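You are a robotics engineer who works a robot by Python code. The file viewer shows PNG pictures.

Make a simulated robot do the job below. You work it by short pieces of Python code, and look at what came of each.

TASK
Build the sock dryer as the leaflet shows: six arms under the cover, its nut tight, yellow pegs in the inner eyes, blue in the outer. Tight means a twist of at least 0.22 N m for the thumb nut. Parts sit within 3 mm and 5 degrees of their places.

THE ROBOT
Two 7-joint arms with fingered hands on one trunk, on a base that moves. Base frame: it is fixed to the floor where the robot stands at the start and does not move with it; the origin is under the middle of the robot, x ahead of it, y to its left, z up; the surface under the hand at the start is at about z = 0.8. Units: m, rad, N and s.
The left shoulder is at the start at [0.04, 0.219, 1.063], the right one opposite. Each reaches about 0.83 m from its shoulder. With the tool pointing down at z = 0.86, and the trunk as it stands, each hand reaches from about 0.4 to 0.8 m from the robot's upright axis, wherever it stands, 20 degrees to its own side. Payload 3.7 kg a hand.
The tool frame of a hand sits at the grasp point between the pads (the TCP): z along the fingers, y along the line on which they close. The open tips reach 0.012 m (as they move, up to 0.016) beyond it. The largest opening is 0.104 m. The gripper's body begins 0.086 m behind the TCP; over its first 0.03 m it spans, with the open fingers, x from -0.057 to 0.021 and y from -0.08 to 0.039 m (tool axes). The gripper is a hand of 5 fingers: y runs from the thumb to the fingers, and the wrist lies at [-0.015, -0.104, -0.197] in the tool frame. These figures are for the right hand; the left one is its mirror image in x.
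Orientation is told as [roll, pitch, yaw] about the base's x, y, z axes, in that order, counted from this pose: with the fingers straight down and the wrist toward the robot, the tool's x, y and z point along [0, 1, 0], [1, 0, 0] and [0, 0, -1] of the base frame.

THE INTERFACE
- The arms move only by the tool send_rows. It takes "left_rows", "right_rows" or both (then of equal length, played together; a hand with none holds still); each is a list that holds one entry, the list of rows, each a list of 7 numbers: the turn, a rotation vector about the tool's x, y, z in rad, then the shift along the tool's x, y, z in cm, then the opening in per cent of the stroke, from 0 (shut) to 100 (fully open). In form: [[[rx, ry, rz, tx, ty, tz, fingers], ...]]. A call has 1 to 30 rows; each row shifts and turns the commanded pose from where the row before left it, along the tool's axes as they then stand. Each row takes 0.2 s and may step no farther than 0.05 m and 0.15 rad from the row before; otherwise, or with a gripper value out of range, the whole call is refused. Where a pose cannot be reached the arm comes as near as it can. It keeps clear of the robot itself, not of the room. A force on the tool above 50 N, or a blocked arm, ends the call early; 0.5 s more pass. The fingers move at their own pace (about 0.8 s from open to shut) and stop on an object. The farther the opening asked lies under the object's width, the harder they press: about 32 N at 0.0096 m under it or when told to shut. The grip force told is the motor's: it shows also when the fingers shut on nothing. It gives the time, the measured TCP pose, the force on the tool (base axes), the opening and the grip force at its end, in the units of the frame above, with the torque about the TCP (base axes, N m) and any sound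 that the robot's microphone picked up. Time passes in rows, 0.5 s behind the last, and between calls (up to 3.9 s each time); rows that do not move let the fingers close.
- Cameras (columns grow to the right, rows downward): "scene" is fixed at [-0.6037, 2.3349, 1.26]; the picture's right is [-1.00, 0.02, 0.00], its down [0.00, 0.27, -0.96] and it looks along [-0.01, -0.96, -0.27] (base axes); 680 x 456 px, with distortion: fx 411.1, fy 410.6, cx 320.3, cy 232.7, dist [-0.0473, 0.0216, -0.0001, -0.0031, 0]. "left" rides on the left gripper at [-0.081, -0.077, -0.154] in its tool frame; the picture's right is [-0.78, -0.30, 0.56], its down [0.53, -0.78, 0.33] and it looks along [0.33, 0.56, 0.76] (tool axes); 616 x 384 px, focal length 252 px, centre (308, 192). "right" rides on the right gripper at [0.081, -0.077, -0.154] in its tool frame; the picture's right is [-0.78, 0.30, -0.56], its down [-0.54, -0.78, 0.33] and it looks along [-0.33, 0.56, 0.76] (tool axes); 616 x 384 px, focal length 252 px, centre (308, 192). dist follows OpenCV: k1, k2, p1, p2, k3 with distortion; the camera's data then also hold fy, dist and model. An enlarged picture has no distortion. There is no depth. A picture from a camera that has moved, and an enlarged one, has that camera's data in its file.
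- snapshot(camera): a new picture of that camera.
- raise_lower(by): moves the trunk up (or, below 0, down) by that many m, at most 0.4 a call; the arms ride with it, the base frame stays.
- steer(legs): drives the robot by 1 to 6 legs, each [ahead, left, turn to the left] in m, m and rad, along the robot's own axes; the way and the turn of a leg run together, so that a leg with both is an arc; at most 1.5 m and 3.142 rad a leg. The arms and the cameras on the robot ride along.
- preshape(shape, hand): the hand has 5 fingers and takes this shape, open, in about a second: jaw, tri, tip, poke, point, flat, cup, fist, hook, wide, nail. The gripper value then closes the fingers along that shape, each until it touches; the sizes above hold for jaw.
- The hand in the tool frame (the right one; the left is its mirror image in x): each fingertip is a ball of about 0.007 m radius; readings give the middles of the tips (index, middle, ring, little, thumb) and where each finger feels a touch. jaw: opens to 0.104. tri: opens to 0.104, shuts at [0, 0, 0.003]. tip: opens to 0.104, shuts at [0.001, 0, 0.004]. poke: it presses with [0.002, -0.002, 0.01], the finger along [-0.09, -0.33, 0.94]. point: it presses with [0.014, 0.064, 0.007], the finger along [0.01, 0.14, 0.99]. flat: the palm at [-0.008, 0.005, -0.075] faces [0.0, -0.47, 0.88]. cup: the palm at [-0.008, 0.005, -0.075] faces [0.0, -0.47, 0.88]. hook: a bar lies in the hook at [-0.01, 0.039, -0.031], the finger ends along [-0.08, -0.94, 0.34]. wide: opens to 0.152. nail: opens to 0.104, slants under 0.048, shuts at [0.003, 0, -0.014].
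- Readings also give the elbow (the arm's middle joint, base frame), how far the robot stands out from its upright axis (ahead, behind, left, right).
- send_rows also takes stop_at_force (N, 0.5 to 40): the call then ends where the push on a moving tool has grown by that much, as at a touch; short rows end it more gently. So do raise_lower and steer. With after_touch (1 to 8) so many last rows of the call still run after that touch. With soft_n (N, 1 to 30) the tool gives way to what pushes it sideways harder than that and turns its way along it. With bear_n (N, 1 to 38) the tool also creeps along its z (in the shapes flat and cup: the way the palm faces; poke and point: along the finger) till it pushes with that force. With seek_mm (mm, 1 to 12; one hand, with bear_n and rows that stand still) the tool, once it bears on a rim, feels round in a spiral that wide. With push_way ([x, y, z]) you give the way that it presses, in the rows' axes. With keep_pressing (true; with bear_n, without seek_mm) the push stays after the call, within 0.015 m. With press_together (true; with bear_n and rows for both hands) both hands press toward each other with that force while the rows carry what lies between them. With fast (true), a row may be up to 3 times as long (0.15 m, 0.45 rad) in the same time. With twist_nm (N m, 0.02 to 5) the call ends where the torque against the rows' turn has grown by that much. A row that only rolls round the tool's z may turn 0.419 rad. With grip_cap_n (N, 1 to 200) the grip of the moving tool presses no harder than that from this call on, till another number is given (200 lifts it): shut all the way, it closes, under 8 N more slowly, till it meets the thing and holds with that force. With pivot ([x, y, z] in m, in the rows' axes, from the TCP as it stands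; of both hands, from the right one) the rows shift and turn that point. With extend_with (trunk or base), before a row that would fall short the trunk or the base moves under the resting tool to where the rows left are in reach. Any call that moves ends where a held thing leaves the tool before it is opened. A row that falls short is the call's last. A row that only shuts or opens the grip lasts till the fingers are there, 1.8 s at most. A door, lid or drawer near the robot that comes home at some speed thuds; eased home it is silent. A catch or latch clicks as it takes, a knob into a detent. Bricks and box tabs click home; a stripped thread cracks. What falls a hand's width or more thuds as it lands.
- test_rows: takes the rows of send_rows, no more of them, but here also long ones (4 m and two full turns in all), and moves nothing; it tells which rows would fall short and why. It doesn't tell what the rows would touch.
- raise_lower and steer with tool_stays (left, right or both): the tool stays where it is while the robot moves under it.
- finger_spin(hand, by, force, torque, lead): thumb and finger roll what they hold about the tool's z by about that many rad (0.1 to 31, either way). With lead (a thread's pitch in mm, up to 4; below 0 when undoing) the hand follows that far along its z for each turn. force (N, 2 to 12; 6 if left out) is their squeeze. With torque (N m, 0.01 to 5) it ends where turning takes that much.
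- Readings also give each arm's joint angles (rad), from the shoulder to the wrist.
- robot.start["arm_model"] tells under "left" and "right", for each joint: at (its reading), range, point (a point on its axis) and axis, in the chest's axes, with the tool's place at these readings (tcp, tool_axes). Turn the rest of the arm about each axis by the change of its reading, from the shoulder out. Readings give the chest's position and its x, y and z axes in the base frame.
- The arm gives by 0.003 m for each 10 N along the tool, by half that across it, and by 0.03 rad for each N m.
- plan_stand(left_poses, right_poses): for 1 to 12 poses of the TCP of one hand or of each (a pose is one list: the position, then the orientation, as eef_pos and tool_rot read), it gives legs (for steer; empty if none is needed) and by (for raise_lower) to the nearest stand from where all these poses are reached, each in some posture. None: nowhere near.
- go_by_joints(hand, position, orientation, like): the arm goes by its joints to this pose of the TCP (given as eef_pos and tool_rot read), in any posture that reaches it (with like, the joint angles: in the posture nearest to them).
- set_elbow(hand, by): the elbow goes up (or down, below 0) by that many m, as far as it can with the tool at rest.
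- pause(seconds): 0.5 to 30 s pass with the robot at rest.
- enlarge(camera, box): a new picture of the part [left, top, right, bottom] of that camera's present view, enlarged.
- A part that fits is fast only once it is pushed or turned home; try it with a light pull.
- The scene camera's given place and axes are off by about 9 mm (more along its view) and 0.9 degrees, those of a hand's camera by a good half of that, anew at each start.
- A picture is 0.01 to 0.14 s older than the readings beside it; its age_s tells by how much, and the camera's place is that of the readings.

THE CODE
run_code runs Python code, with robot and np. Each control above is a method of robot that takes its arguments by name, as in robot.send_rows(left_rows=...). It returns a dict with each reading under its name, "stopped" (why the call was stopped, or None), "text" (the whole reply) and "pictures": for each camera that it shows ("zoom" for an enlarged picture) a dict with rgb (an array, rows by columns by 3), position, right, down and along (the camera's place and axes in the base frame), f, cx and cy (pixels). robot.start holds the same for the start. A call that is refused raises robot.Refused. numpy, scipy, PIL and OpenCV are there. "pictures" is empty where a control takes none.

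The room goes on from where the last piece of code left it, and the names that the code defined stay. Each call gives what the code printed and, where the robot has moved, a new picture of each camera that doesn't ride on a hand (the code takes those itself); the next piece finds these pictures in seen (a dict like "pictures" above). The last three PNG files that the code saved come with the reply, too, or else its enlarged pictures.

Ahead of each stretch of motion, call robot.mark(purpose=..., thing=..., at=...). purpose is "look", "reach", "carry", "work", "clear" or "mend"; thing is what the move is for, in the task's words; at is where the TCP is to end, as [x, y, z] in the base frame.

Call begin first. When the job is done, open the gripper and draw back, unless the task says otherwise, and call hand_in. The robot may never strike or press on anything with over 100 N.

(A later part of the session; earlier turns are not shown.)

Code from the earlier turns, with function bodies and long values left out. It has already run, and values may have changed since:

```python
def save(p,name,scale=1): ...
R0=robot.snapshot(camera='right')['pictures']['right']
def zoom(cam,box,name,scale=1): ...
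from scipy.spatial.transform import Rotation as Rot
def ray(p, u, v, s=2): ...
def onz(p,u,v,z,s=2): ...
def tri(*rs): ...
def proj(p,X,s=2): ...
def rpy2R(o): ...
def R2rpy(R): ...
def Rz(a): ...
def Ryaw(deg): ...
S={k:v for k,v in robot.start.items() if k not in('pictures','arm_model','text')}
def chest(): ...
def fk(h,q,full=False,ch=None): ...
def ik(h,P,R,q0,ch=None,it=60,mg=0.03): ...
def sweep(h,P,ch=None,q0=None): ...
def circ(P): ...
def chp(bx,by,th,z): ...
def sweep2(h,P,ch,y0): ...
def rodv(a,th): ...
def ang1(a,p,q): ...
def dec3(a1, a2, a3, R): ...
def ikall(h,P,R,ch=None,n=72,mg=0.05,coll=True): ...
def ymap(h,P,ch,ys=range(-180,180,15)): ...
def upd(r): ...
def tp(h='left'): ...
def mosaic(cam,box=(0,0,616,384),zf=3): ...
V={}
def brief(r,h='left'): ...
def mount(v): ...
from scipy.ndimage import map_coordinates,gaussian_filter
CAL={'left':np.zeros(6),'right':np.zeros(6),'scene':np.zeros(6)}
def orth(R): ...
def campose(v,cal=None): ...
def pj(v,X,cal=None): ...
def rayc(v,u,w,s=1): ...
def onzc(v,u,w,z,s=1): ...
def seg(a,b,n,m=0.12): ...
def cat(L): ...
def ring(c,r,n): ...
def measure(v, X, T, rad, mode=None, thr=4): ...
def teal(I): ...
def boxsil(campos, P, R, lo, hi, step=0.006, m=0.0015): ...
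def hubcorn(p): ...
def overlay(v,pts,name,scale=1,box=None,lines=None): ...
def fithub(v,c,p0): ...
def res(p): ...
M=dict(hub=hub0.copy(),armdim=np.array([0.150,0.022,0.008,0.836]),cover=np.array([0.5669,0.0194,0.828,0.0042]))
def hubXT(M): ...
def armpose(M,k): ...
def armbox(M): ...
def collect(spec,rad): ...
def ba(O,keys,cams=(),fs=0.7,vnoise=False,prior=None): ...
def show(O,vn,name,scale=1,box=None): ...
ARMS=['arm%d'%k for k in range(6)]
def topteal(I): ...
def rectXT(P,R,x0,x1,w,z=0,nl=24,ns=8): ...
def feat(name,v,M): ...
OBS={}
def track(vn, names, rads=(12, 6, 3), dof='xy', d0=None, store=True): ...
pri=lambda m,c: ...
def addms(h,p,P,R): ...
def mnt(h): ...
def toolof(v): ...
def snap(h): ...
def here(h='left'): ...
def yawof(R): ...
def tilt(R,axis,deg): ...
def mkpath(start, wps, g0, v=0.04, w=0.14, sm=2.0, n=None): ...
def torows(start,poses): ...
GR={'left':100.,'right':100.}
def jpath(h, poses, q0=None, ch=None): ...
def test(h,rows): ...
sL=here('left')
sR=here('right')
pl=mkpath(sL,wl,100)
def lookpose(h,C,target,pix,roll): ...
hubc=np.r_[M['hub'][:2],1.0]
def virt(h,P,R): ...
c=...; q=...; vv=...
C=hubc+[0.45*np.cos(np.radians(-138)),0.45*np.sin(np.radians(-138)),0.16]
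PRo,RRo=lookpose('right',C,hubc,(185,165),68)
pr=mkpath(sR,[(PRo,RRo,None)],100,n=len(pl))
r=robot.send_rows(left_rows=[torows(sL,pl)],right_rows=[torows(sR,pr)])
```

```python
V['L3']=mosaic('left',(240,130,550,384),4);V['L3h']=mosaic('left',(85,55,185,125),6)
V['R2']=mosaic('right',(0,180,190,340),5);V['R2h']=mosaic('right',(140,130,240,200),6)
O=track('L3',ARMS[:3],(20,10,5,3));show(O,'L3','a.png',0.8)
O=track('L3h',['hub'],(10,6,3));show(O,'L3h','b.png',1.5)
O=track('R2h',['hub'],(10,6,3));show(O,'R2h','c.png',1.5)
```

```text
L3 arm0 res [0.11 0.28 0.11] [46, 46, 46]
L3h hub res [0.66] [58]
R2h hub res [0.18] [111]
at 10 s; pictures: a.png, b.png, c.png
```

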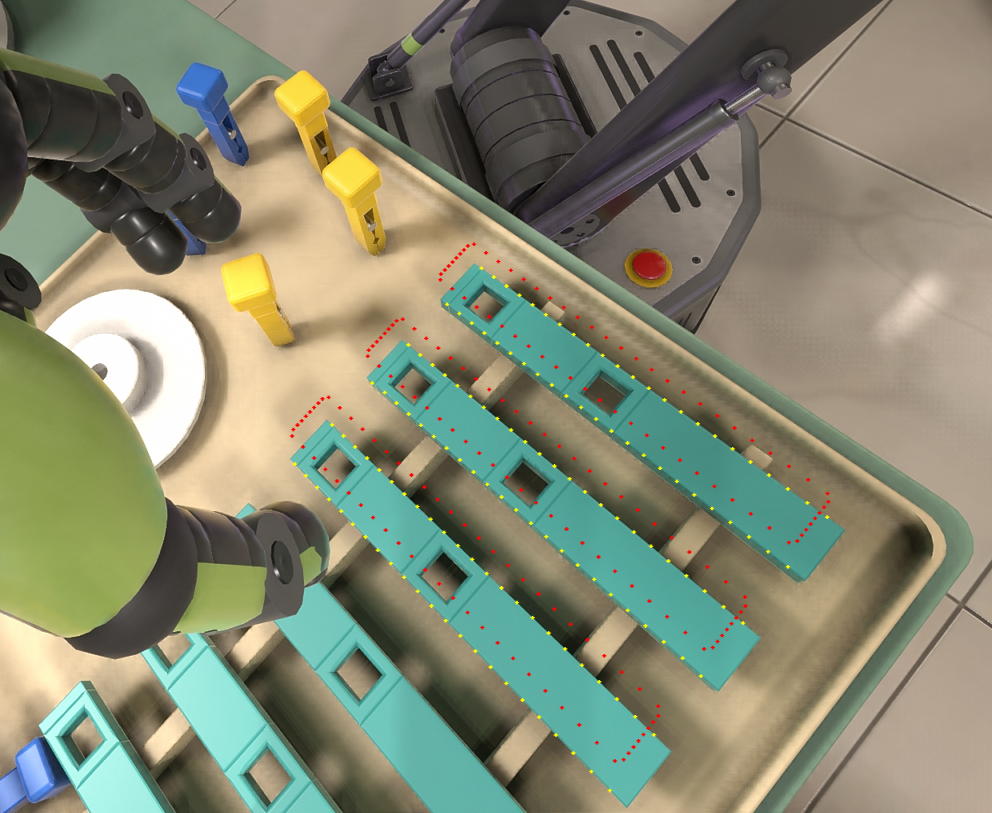

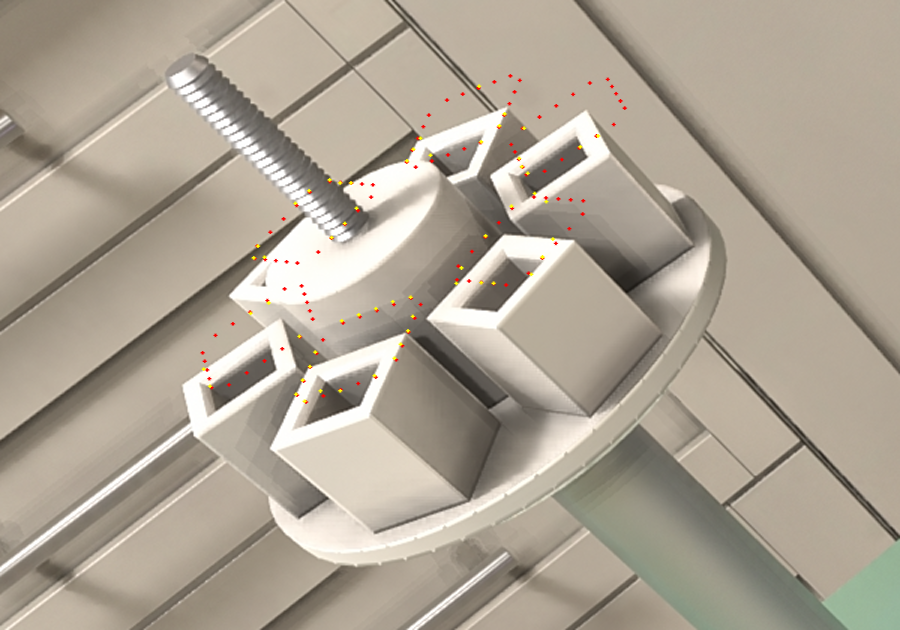

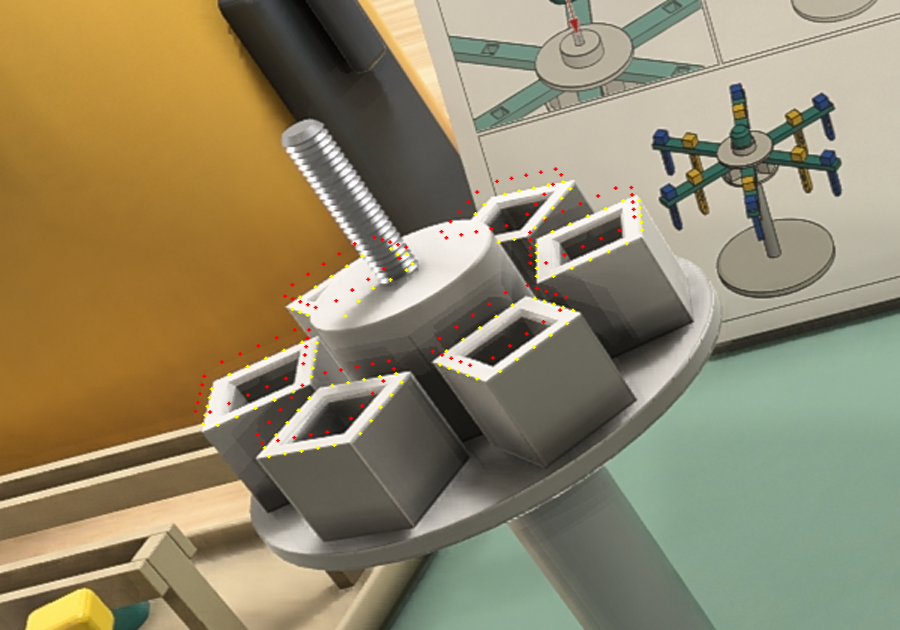

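```python
def coarse(v,X,T,R=45,pol=None):
    u=pj(v,X);t=pj(v,X+T*1e-4)-u;t/=np.linalg.norm(t,axis=1)[:,None];n=np.c_[-t[:,1],t[:,0]]
    I=v['rgb'].astype(np.float32)
    if pol is not None:I=(pol(I)*100)[...,None]
    gx=gaussian_filter(I,(1.8,1.8,0),order=(0,1,0));gy=gaussian_filter(I,(1.8,1.8,0),order=(1,0,0));H,W=I.shape[:2]
    d=np.stack(np.meshgrid(np.arange(-R,R+1,1.5),np.arange(-R,R+1,1.5)),-1).reshape(-1,2)
    g=(u[None]+d[:,None]).astype(int);ins=(g[...,0]>=0)&(g[...,0]<W)&(g[...,1]>=0)&(g[...,1]<H);x=g[...,0].clip(0,W-1);y=g[...,1].clip(0,H-1)
    gn=gx[y,x]*n[None,:,0,None]+gy[y,x]*n[None,:,1,None];gt=gx[y,x]*t[None,:,0,None]+gy[y,x]*t[None,:,1,None]
    a=np.linalg.norm(gn,axis=2) if pol is None else np.clip(-gn[...,0],0,None)
    sc=(np.tanh(np.clip(a-2*np.linalg.norm(gt,axis=2),0,None)/4)*ins).sum(1)
    return d[sc.argmax()],u.mean(0),sc.max()/len(X)
def trackc(vn,names,R=45,rads=(6,4,3),store=True):
    v=V[vn];X,T=cat([feat(nm,v,M)[0](M) for nm in names]);d,u,sc=coarse(v,X,T,R,teal if names[0].startswith('arm') and R>60 else None)
    p,Rc=campose(v);dep=np.mean((X-p)@Rc[:,2]);print('shift',d,round(sc,2),end=' ')
    return track(vn,names,rads,d0=Rc@np.r_[d*dep/v['f'],0],store=store)
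O=trackc('L3',ARMS[:3],45,(8,5,3));O=trackc('L3h',['hub'],45)
O=trackc('R2',ARMS[:4],30)
def solve(vn=False):
    R_,vv=ba(list(OBS.values()),ARMS+['armdim','hub'],['left','right'],prior=pri,vnoise=vn)
    print(M['armdim'],M['hub'],CAL['left'],CAL['right']);print({k[0]+k[1][-1]:float(np.median(np.abs(r)).round(2)) for k,r in zip(OBS,R_)});return vv
solve(1.0);solve()
show(O,'R2','a.png',1.2)
```

```text
shift [-1.5 30. ] 0.65 L3 arm0 res [0.19 0.12 0.18] [64, 64, 64]
shift [-10.5  27. ] 0.86 L3h hub res [0.45] [112]
shift [-4.5  4.5] 0.8 R2 arm0 res [0.09 0.11 0.12 0.12] [17, 36, 35, 55]
[0.15   0.022  0.008  0.8335] [ 0.5783 -0.281   0.994  -0.0584  0.033   0.0105] [-0.0058  0.0044 -0.0044 -0.0011 -0.0028  0.009 ] [-0.0049  0.0023  0.0004  0.0021 -0.0013  0.0016]
{'L2b': 0.2, 'R0b': 0.16, 'R1b': 0.17, 'L00': 0.07, 'L01': 0.12, 'L02': 0.16, 'L03': 0.15, 'L04': 0.15, 'L05': 0.1, 'L10': 0.28, 'L11': 0.17, 'L12': 0.06, 'L13': 0.06, 'L14': 0.09, 'L15': 0.08, 'L30': 0.12, 'L31': 0.13, 'L32': 0.11, 'L3hb': 0.27, 'R2hb': 0.24, 'R20': 0.25, 'R21': 0.13, 'R22': 0.1, 'R23': 0.13}
[0.1509 0.0221 0.008  0.8327] [ 0.5783 -0.2816  0.9945 -0.0597  0.0332  0.0106] [-0.0066  0.0084 -0.0041 -0.0034 -0.0038  0.0078] [-0.0064  0.006   0.0006  0.0018 -0.0022 -0.0015]
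{'L2b': 0.26, 'R0b': 0.61, 'R1b': 0.35, 'L00': 0.1, 'L01': 0.26, 'L02': 0.36, 'L03': 0.13, 'L04': 0.17, 'L05': 0.2, 'L10': 0.51, 'L11': 0.29, 'L12': 0.11, 'L13': 0.15, 'L14': 0.16, 'L15': 0.16, 'L30': 0.19, 'L31': 0.2, 'L32': 0.39, 'L3hb': 0.84, 'R2hb': 0.44, 'R20': 1.35, 'R21': 0.5, 'R22': 0.17, 'R23': 0.21}
at 10 s; pictures: a.png
```

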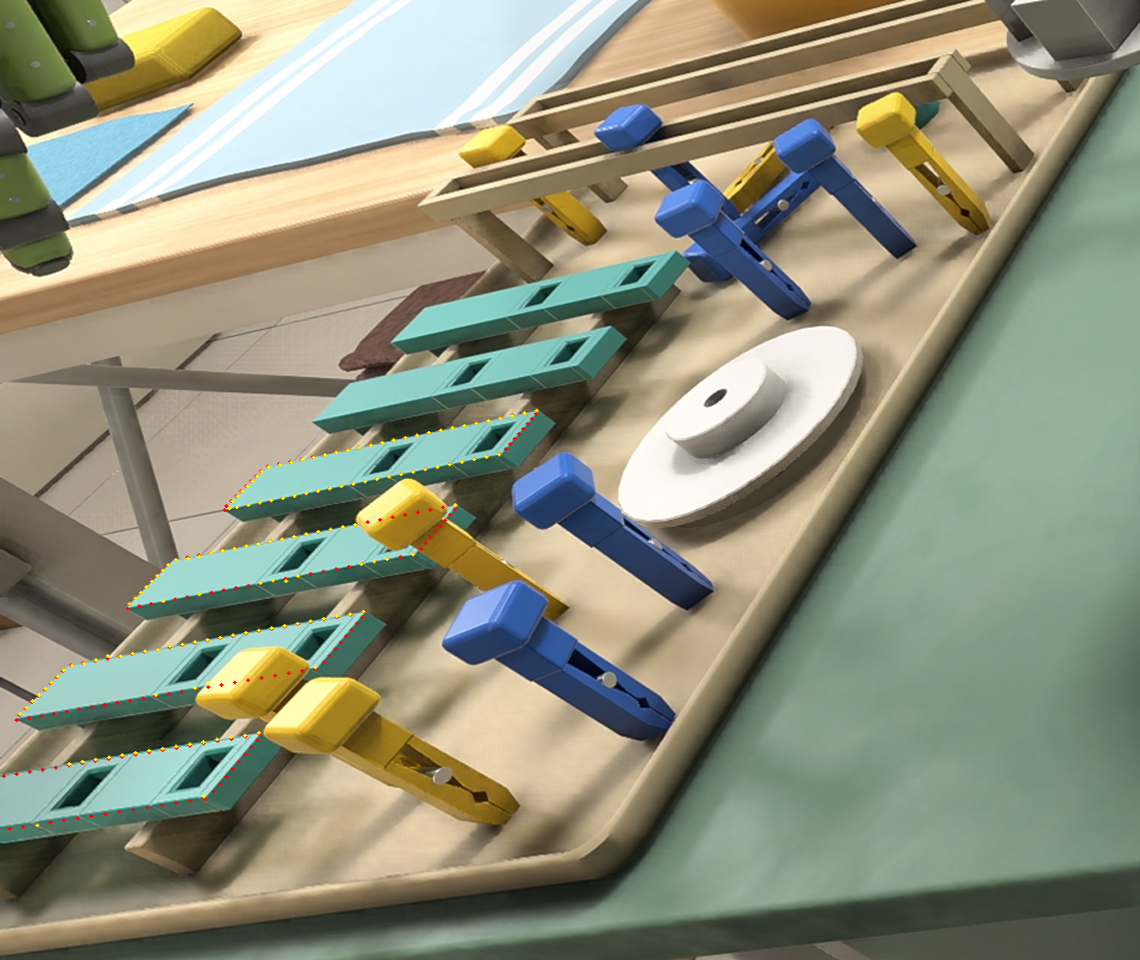

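```python
pri=lambda m,c:np.r_[(m['armdim'][:3]-[0.150,0.022,0.008])*1e5,(m['hub'][4:6]-[0.033,0.0105])*1e5]
vv=solve(3.0);print(sorted({k[0] for k in OBS}));print(vv*1000)
P,R=armpose(M,1)
for uv in[(665,551),(697,508),(714,521),(682,566),(470,388),(499,358),(515,369),(487,404)]:print(R.T@(onzc(V['L3'],*uv,0.8255,0.8)-P))
for uv in[(500,484),(523,458),(552,478),(528,505),(391,384),(411,362),(434,380),(414,403)]:print('eye',R.T@(onzc(V['L3'],*uv,0.8335,0.8)-P))
print([M[k] for k in ARMS])
```

```text
[0.15   0.022  0.008  0.8333] [ 0.5782 -0.2807  0.9941 -0.0576  0.033   0.0105] [-0.0061  0.0033 -0.0045 -0.0007 -0.0028  0.0089] [-0.0042  0.0021 -0.0004  0.0018 -0.001   0.0019]
{'L2b': 0.15, 'R0b': 0.14, 'R1b': 0.12, 'L00': 0.05, 'L01': 0.09, 'L02': 0.14, 'L03': 0.1, 'L04': 0.12, 'L05': 0.08, 'L10': 0.17, 'L11': 0.11, 'L12': 0.05, 'L13': 0.05, 'L14': 0.06, 'L15': 0.06, 'L30': 0.12, 'L31': 0.13, 'L32': 0.08, 'L3hb': 0.29, 'R2hb': 0.22, 'R20': 0.15, 'R21': 0.12, 'R22': 0.12, 'R23': 0.08}
['L0', 'L1', 'L2', 'L3', 'L3h', 'R0', 'R1', 'R2', 'R2h']
[[ 0.6705 -0.6785  0.5241 -0.1677 -0.1168  0.1356]
 [-0.4204  0.4135 -0.9053  0.1082 -0.0017 -0.1403]
 [-0.3271 -0.264   0.1442 -0.0521  0.1037 -0.0089]
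 [-0.0452  0.222  -0.0881  0.0686  0.0536  0.044 ]
 [-0.0142  0.381   0.2245  0.0362 -0.0659  0.0585]
 [ 0.1034 -0.1405  0.1353 -0.0422 -0.0373  0.0466]
 [-0.6529  0.1539  0.0265  0.0381  0.1459 -0.0385]
 [ 0.0993 -0.323  -0.0103  0.0176  0.0452 -0.0758]
 [ 0.3567  0.3576 -0.1596  0.0042 -0.1642  0.0869]]
[ 0.0337 -0.0144 -0.0078]
[ 0.0345 -0.0339 -0.0078]
[ 0.0283 -0.034  -0.0078]
[ 0.0272 -0.0142 -0.0078]
[ 0.1186 -0.015  -0.0078]
[ 0.1182 -0.0325 -0.0078]
[ 0.1107 -0.033  -0.0078]
[ 0.1097 -0.0144 -0.0078]
eye [0.0861 0.0076 0.0002]
eye [ 0.0861 -0.0056  0.0002]
eye [ 0.0744 -0.0069  0.0002]
eye [0.0745 0.0066 0.0002]
eye [0.1409 0.0064 0.0002]
eye [ 0.1411 -0.006   0.0002]
eye [ 0.1294 -0.0064  0.0002]
eye [0.129  0.0061 0.0002]
[array([ 0.4119,  0.2573, -1.4946]), array([ 0.4578,  0.2608, -1.4947]), array([ 0.5037,  0.2643, -1.4945]), array([ 0.5495,  0.2677, -1.4944]), array([ 0.5954,  0.2712, -1.4943]), array([ 0.6411,  0.2747, -1.4938])]
at 10 s; pictures: none, as the robot has not moved
```

```python
def go(wps,h='left',v=0.04,w=0.14,sm=2.0,start=None,quiet=False,check=True,**kw):
    s=here(h) if start is None else start
    poses=mkpath(s,wps,GR[h],v,w,sm);rows=torows(s,poses)
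    if check:
        t=test(h,rows)
        if not t.startswith('every row'):
            print('NOT SENT:',t);return None
    for i in range(0,len(rows),30):
        r=robot.send_rows(**{h+'_rows':[rows[i:i+30]]},**kw);upd(r)
        if r['stopped']:break
    GR[h]=rows[-1][6];P,R=here(h)
    if not quiet:brief(r,h)
    print('   rows',len(rows),'err mm',((P-poses[-1][0])*1000).round(1),'deg',np.degrees(Rot.from_matrix(R@poses[-1][1].T).as_rotvec()).round(2),'q',np.round(r[h+'_joint angles'],2))
    return r
def brief(r,h='left'):
    upd(r);print('t',r.get('clock'),'stopped',r['stopped'],'|',h,r[h+'_eef_pos'],np.round(np.degrees(r[h+'_tool_rot']),1),'F',r[h+'_ft_force'],'T',r[h+'_torque'],'w',r[h+'_grip_width'],'gf',r[h+'_finger_force'])
    ex=[l for l in r['text'].split('\n') if not l.startswith(('left_','right_','clock','trunk travel','robot x','stands out','chest ','left joints allow','right joints allow'))]
    if ex:print('   ',' / '.join(ex)[:700])
    return r
def armgrasp(k,flip,s=0.052):
    P,R=armpose(M,k);y=np.degrees(M['arm%d'%k][2])+(90 if flip else -90)
    return P+R@[s,0,0.0],y
Pg,yg=armgrasp(0,False);print(Pg,yg)
r=go([(Pg+[0.02,-0.01,0.09],Ryaw(yg+10),36),(Pg+[0,0,0.035],Ryaw(yg),33)])
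print(r['left_fingertips'])
V['L4']=mosaic('left',(200,60,616,384),3);save(V['L4'],'a.png',0.9)
```

```text
[0.4159 0.2054 0.8333] -175.63668863746992
t 12.1 stopped None | left [0.4151, 0.2066, 0.8689] [   0.1    0.1 -175.7] F [-0.2, -0.1, -0.3] T [0.03, -0.01, -0.01] w 0.036 gf 0.1
   rows 11 err mm [-0.2  2.   0.4] deg [-0.05 -0.08 -0.01] q [ 0.92  1.86 -1.62  1.95  1.9  -1.4  -2.61]
[[-0.0091, 0.0245, 0.0038], [0.009, 0.0242, 0.0044], [0.0253, -0.0073, -0.0547], [0.0363, -0.0088, -0.0612], [0.0007, -0.0249, 0.0019]]
at 12 s; pictures: scene, a.png
```

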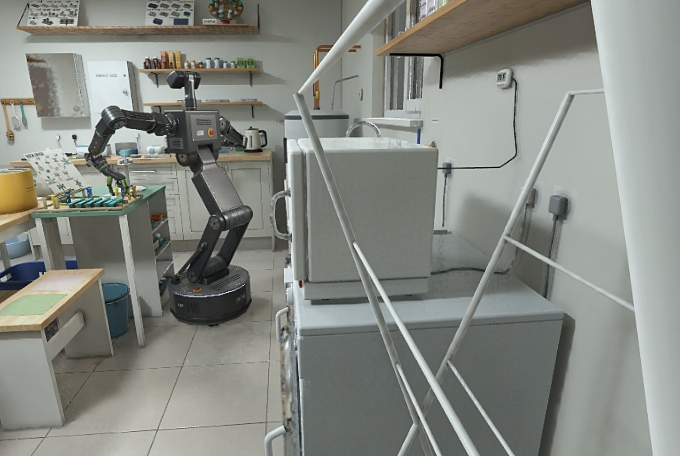

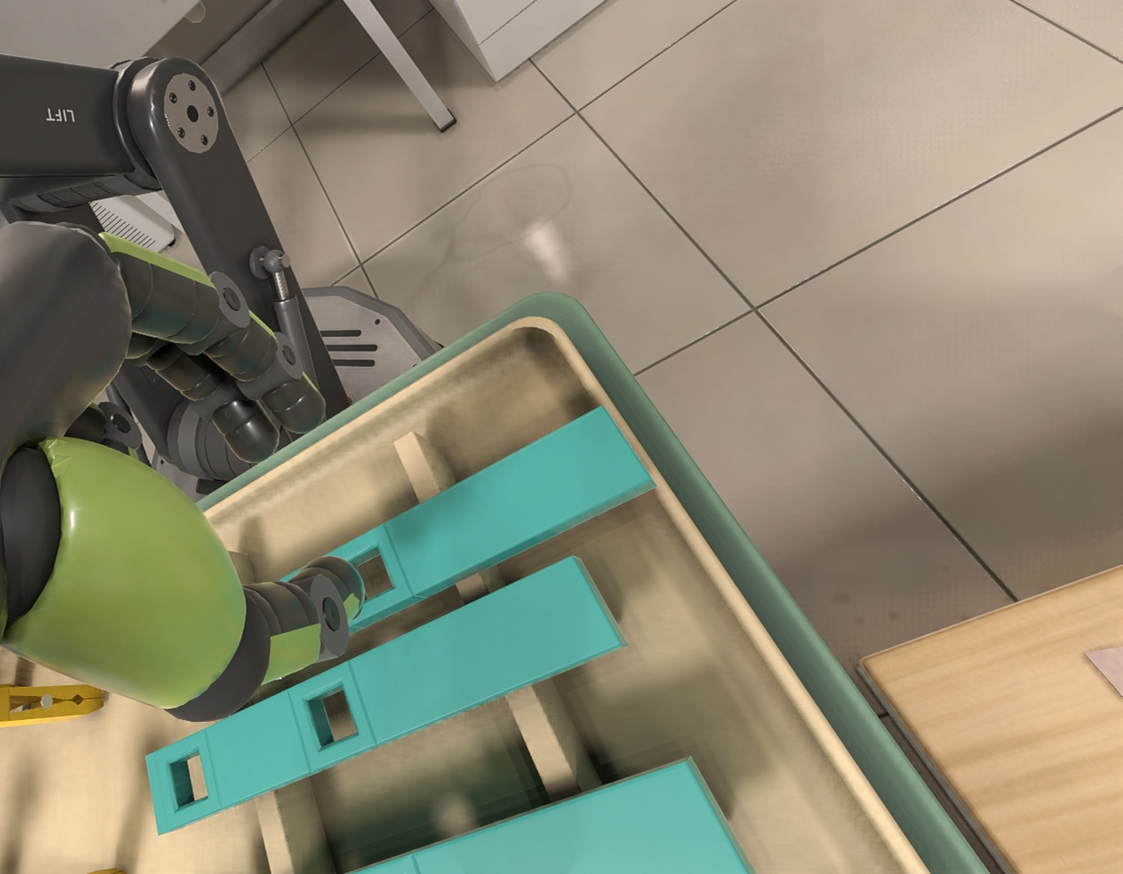

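```python
O=trackc('L4',ARMS[:3],20);vv=solve(3.0);print((vv*1000).round(2));print([M[k] for k in ARMS])
def tipsW(h='left'):
    P,R=here(h);return P+np.array(S[h+'_fingertips'])@R.T
def balls(v,C,r=0.007):
    out=[];p=campose(v)[0]
    for c in C:
        d=(c-p)/np.linalg.norm(c-p);a=np.cross(d,[0,0,1]);a/=np.linalg.norm(a);b=np.cross(d,a);t=np.linspace(0,2*np.pi,40)[:,None]
        out.append(pj(v,c+r*(a*np.cos(t)+b*np.sin(t))))
    return out
T=tipsW()[[0,1,4]];v=V['L4']
overlay(v,[np.concatenate([pj(v,o[2](M)[0]) for o in O])],'a.png',2,(180,330,760,800),balls(v,T))
u=pj(snap('right'),T).mean(0);vr=mosaic('right',(u[0]-40,u[1]-35,u[0]+50,u[1]+35),6);overlay(vr,[],'b.png',2,None,balls(vr,T))
```

```text
shift [2.5 4. ] 0.46 L4 arm0 res [0.19 0.13] [64, 20]
[0.15   0.022  0.008  0.8334] [ 0.5784 -0.2808  0.9942 -0.0577  0.033   0.0105] [-0.0069  0.0031 -0.0041 -0.0009 -0.0033  0.009 ] [-0.0042  0.0022 -0.0003  0.0019 -0.0012  0.002 ]
{'L2b': 0.15, 'R0b': 0.14, 'R1b': 0.12, 'L00': 0.06, 'L01': 0.09, 'L02': 0.12, 'L03': 0.1, 'L04': 0.13, 'L05': 0.07, 'L10': 0.17, 'L11': 0.11, 'L12': 0.06, 'L13': 0.05, 'L14': 0.06, 'L15': 0.06, 'L30': 0.13, 'L31': 0.12, 'L32': 0.11, 'L3hb': 0.33, 'R2hb': 0.22, 'R20': 0.14, 'R21': 0.11, 'R22': 0.12, 'R23': 0.09, 'L41': 0.27, 'L42': 0.11}
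[[ 0.87 -0.43  0.44 -0.07 -0.12  0.2 ]
 [-0.15  0.68 -1.03  0.19 -0.05 -0.07]
 [-0.29 -0.06  0.19 -0.01  0.11 -0.05]
 [-0.55  0.37  0.17  0.08  0.26  0.04]
 [-0.12  0.25 -0.11  0.02  0.02  0.06]
 [ 0.09 -0.74  0.24 -0.22 -0.25 -0.1 ]
 [ 0.07 -0.08  0.12 -0.02 -0.02  0.05]
 [-0.69  0.2   0.    0.05  0.16 -0.04]
 [ 0.12 -0.3   0.02  0.01  0.03 -0.07]
 [ 0.41  0.24 -0.15 -0.03 -0.18  0.08]]
[array([ 0.4122,  0.2573, -1.4945]), array([ 0.4581,  0.2608, -1.4946]), array([ 0.504 ,  0.2643, -1.4945]), array([ 0.5499,  0.2677, -1.4944]), array([ 0.5957,  0.2712, -1.4944]), array([ 0.6414,  0.2747, -1.4939])]
at 12 s; pictures: a.png, b.png
```

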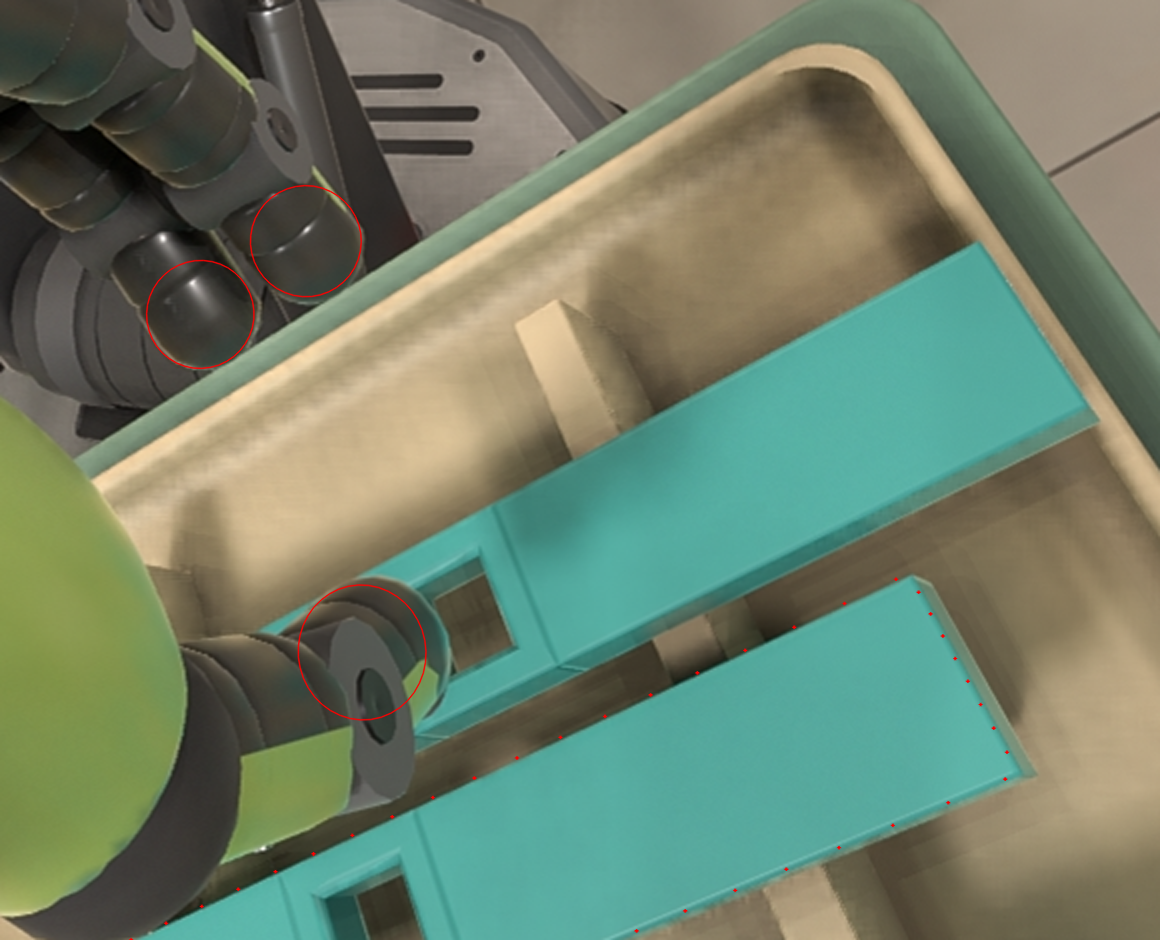

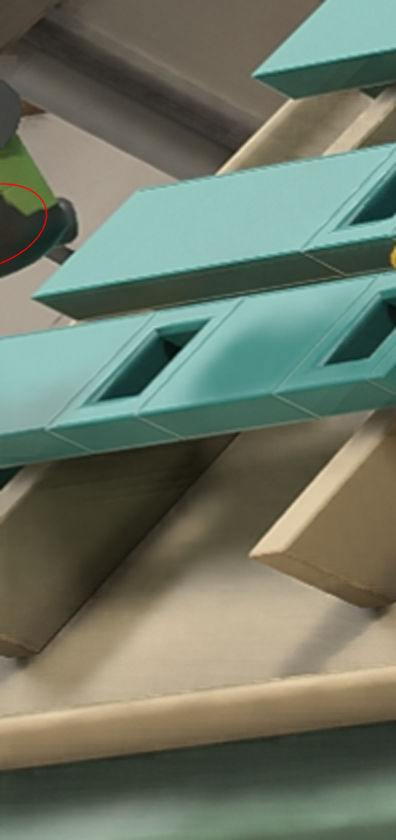

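```python
v=V['L4'];overlay(v,[np.concatenate([pj(v,feat(a,v,M)[0](M)[0]) for a in ARMS[:3]])],'a.png',1.3,(100,300,900,972))
vr=mosaic('right',(0,180,190,340),5);overlay(vr,[np.concatenate([pj(vr,feat(a,v,M)[0](M)[0]) for a in ARMS[:3]])],'b.png',1.2)
```

```text
at 12 s; pictures: a.png, b.png
```

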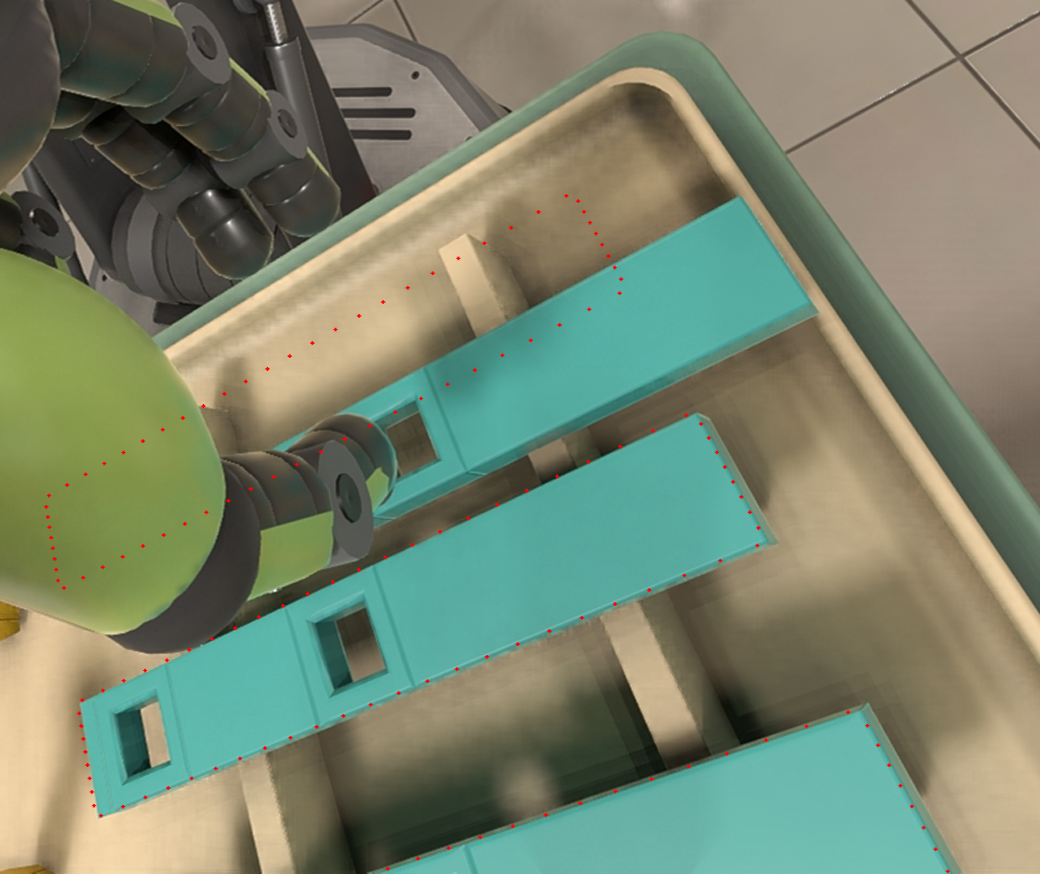

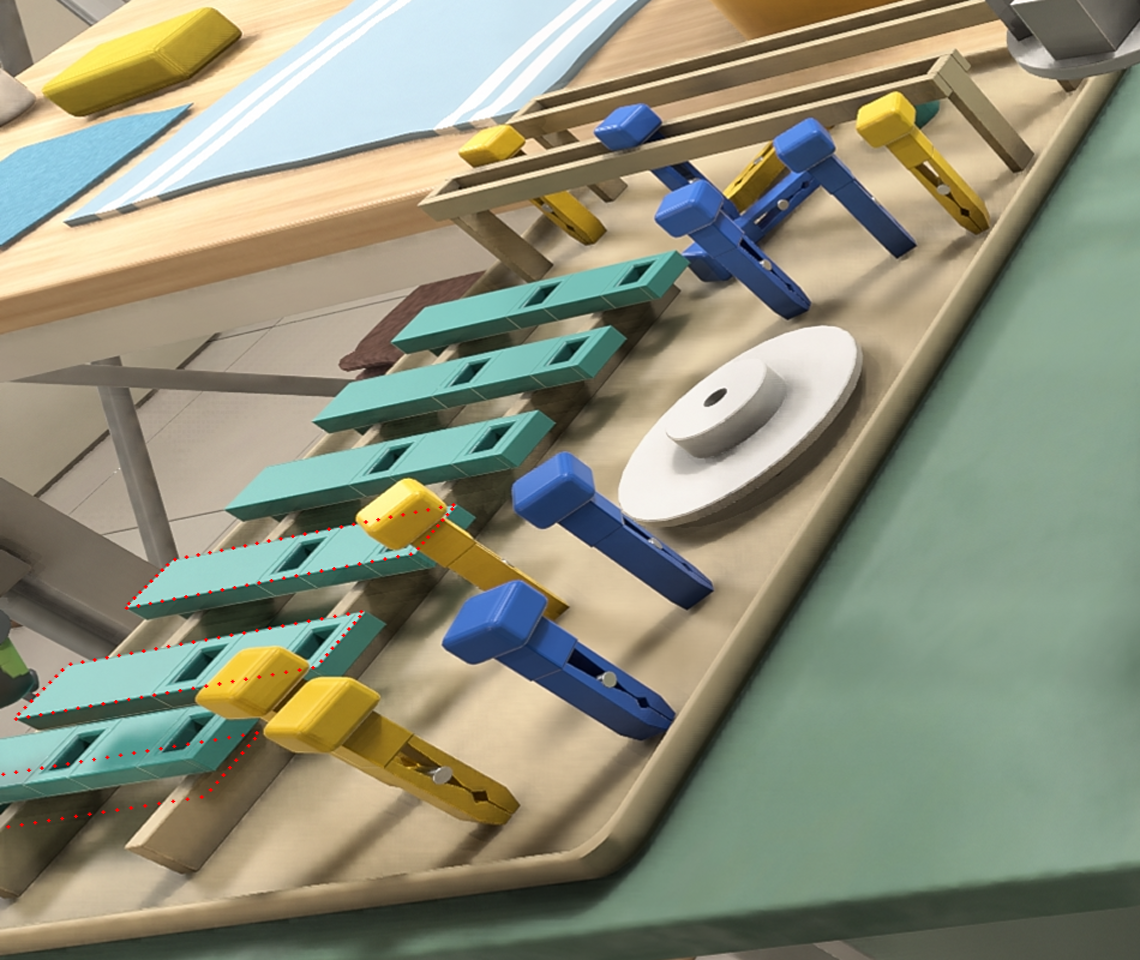

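```python
for k in list(OBS):
    if k[1]=='arm0':del OBS[k]
v=V['L4'];a=onzc(v,100+738/1.3,300+198/1.3,0.8334);b=onzc(v,100+809/1.3,300+305/1.3,0.8334);print(a,b,np.linalg.norm(a-b))
M['arm0']=np.r_[((a+b)/2)[:2],-1.4945]
V['R4']=vr;c0=CAL['left'].copy();CAL['left']=v['trk']
for rad in(12,6,3):
    O=collect({'L4':['arm0']},rad);R_,_=ba(O,['arm0'],fs=rad/4)
CAL['left']=c0
print(M['arm0'],np.median(np.abs(R_[0])),len(R_[0]))
overlay(vr,[np.concatenate([pj(vr,feat(a,v,M)[0](M)[0]) for a in ARMS[:3]])],'b.png',2.5,(0,480,350,760))
P1,R1=armpose(M,1);P,R=armpose(M,0);print([R1.T@(P+R@[s,0,0]-P1) for s in(0,0.05,0.15)])
z=zoom('scene',[75,190,135,215],'a.png',2)
```

```text
[0.4162 0.2827 0.8334] [0.4378 0.2844 0.8334] 0.02174815837968637
[ 0.4263  0.2841 -1.4977] 0.3065581111129654 37
[array([-0.0257, -0.03  ,  0.    ]), array([ 0.0243, -0.0301,  0.    ]), array([ 0.1243, -0.0304,  0.    ])]
at 12 s; pictures: b.png, a.png
```

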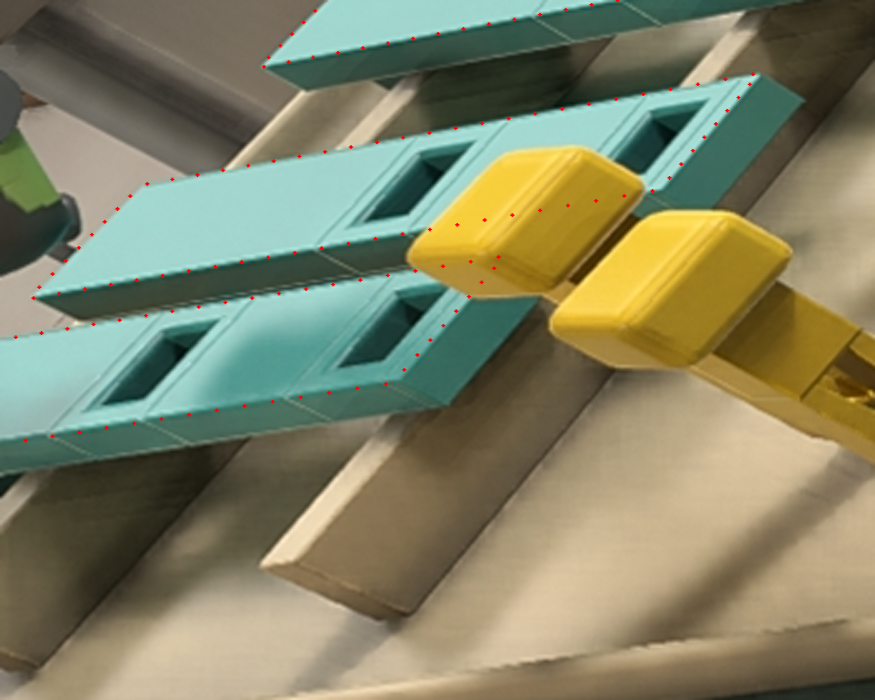

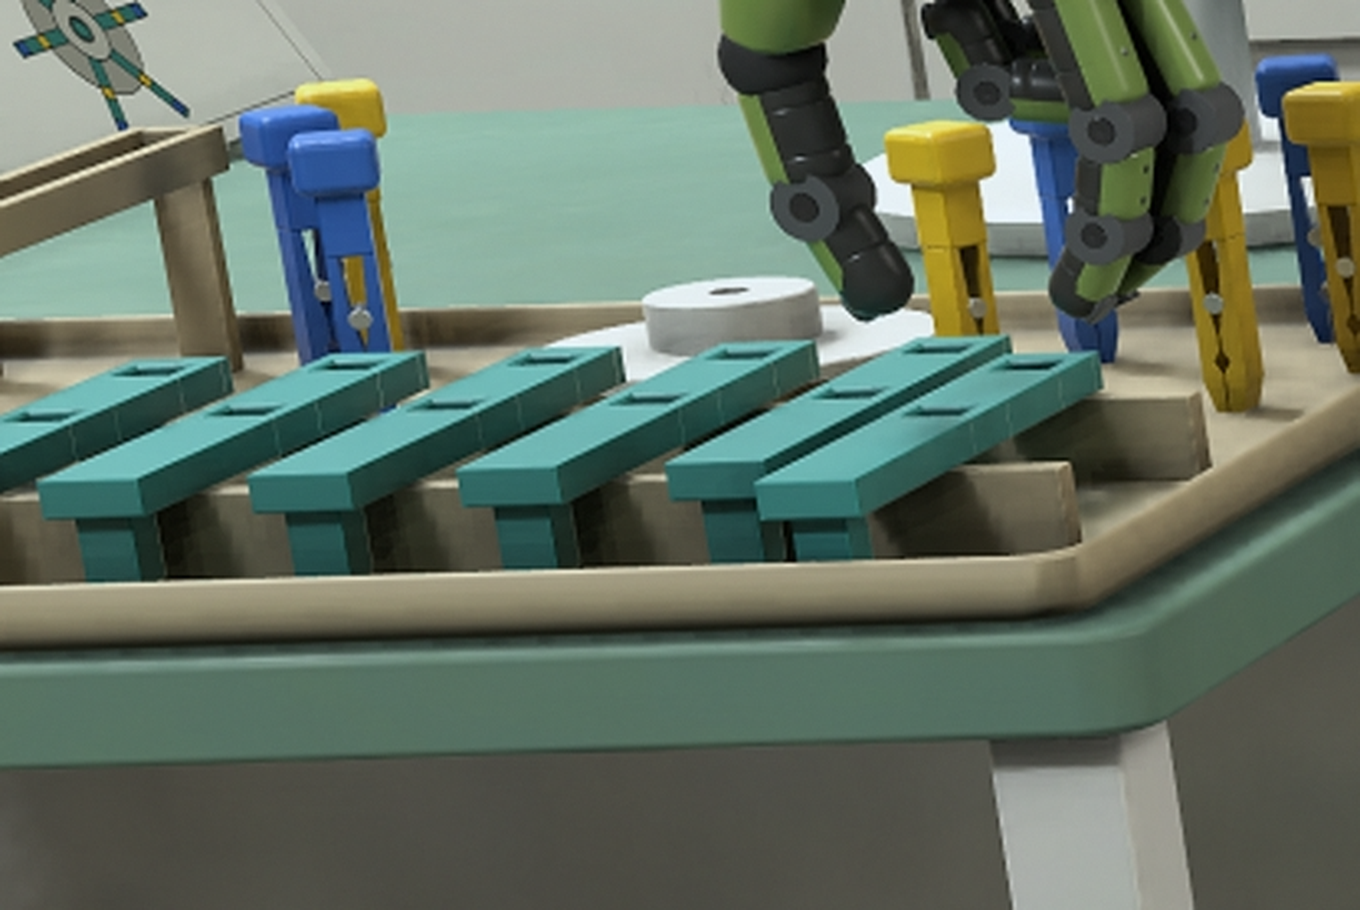

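```python
Pg,yg=armgrasp(0,False,0.014);Pg[2]=0.833
robot.mark(purpose='reach',thing='first arm',at=Pg.round(3).tolist())
r=go([(Pg+[0,0,0.018],Ryaw(yg),30)],v=0.03)
def handmask(h='left'):
    return None
V['L5']=mosaic('left',(230,150,480,384),4)
O=trackc('L5',['arm0','arm1'],15,store=False);v=V['L5']
overlay(v,[np.concatenate([pj(v,o[2](M)[0]) for o in O])],'a.png',1,None,balls(v,tipsW()[[0,1,4]]-[0,0,0.018]))
print(r['left_fingertips'],(v['trk']-CAL['left'])*1000)
```

```text
t 13.6 stopped None | left [0.4271, 0.2686, 0.8514] [  -0.5   -0.1 -175.9] F [0.4, -0.3, 0.0] T [0.02, 0.04, 0.01] w 0.0326 gf 0.0
   rows 5 err mm [-0.2 -1.3 -0.4] deg [ 0.36  0.03 -0.13] q [ 0.88  1.85 -1.68  1.74  1.91 -1.39 -2.83]
shift [15.  -4.5] 0.31 L5 arm0 res [0.28 0.28] [20, 21]
[[-0.0091, 0.0216, 0.0042], [0.0092, 0.0235, 0.0045], [0.025, -0.0065, -0.0562], [0.0363, -0.0088, -0.0612], [0.0006, -0.0241, 0.0018]] [-28.3306  23.076   10.5707  -7.0775  -5.599    0.0481]
at 14 s; pictures: scene, a.png
```

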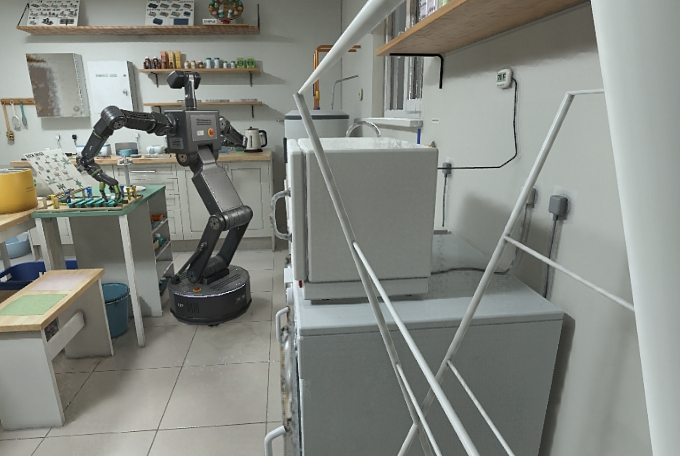

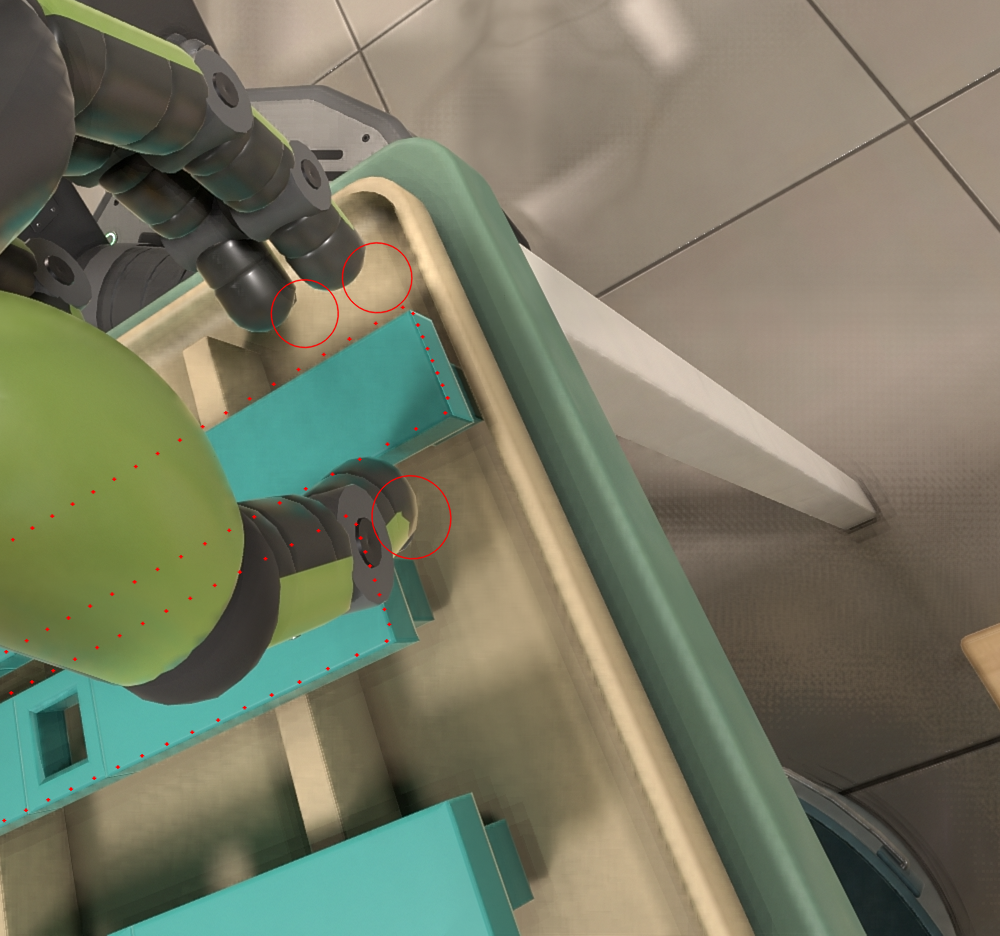

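```python
O=track('L5',['arm0','arm1','arm2'],(12,7,4,3),store=False);print((v['trk']-CAL['left'])*1000)
show(O,'L5','a.png',1.5,(100,250,600,936))
p=snap('left');print(p['position']-V['L5']['position'],p['age_s'])
for o in O:
    if o[1]!='arm0':OBS[('L5',o[1])]=o
a0=M['arm0'].copy();vv=solve(3.0);print((vv*1000).round(2)[5:7])
```

```text
L5 arm0 res [0.33 0.17 0.04] [16, 21, 18]
[ 3.9349  2.1774 -2.1971 -1.0567 -0.4207 -1.2141]
[0. 0. 0.] 0.041
[0.15   0.022  0.008  0.8333] [ 0.5783 -0.2808  0.9942 -0.0581  0.033   0.0105] [-0.0069  0.0032 -0.0036 -0.001  -0.0034  0.009 ] [-0.0044  0.0025 -0.0001  0.0018 -0.0012  0.002 ]
{'L2b': 0.16, 'R0b': 0.14, 'R1b': 0.12, 'L01': 0.1, 'L02': 0.11, 'L03': 0.1, 'L04': 0.12, 'L05': 0.08, 'L11': 0.08, 'L12': 0.06, 'L13': 0.05, 'L14': 0.06, 'L15': 0.06, 'L31': 0.13, 'L32': 0.13, 'L3hb': 0.36, 'R2hb': 0.22, 'R21': 0.12, 'R22': 0.11, 'R23': 0.1, 'L41': 0.27, 'L42': 0.09, 'L51': 0.21, 'L52': 0.14}
[[-0.2  -0.59  0.2  -0.13 -0.06 -0.08]
 [ 0.57 -0.28  0.48 -0.18 -0.27 -0.09]]
at 14 s; pictures: a.png
```

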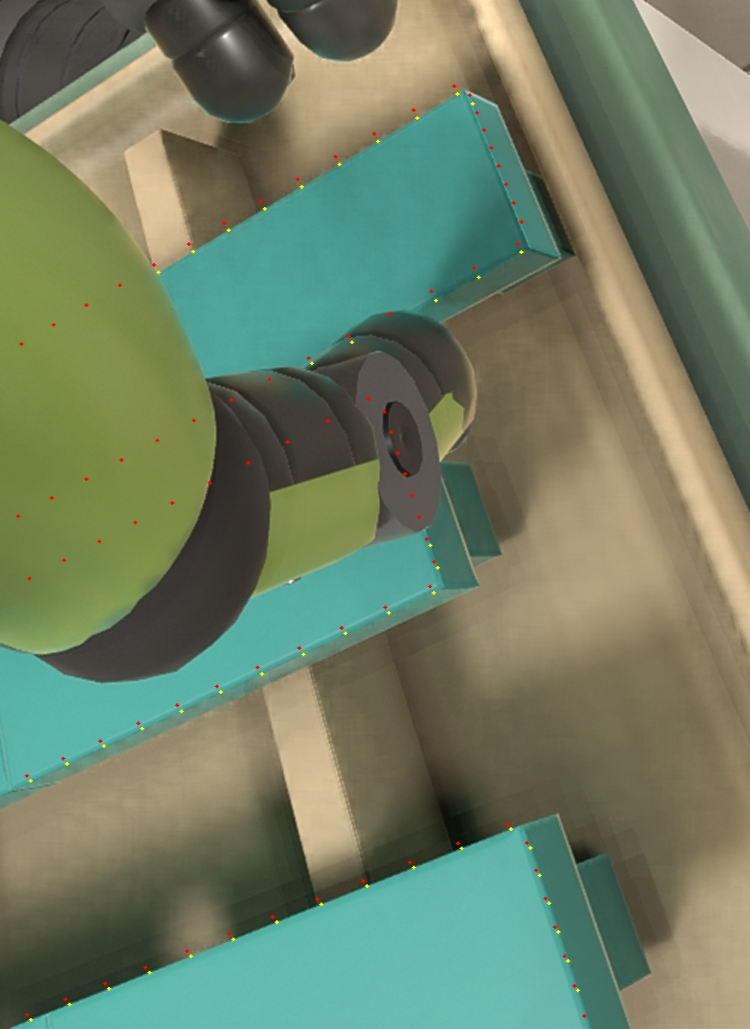

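```python
Pg,yg=armgrasp(0,False,0.014);Pg[2]=0.833;Pg[0]+=0.0005
r=go([(Pg,Ryaw(yg),30)],v=0.012,sm=1)
def grip(val,cap=None,h='left',**kw):
    if cap is not None:kw['grip_cap_n']=cap
    r=robot.send_rows(**{h+'_rows':[[[0,0,0,0,0,0,val]]]},**kw);GR[h]=val;brief(r,h);print('   tips',r[h+'_fingertips']);return r
P,R=here()
if np.linalg.norm(P-Pg)<0.002:
    r=grip(0,16)
V['L6']=mosaic('left',(250,150,420,320),5);save(V['L6'],'a.png',1)
```

```text
NOT SENT: left hand would fall short: row 6, 7, 8, 9, 10, 11, 12, 13, 14, 15, 16, 17, 18, 19, 20, 21, 22, 23, 24, 25, 26, 27, 28, 29, 30 (row 6: joint 7 at its end (1 is at the shoulder); short by 0.009 m and 0.017 rad; no clear posture reaches the last pose from here; it does with the base 0.071 m ahead and 0.071 to the left and the trunk moved by -0.15; with extend_with the robot looks for a place from which the rows are in reach)
left fingertips at the last pose, as now bent (base frame): [[0.683, 0.518, 0.84], [0.67, 0.506, 0.84], [0.679, 0.474, 0.9], [0.672, 0.465, 0.905], [0.709, 0.479, 0.842]]
at 14 s; pictures: scene, a.png
```

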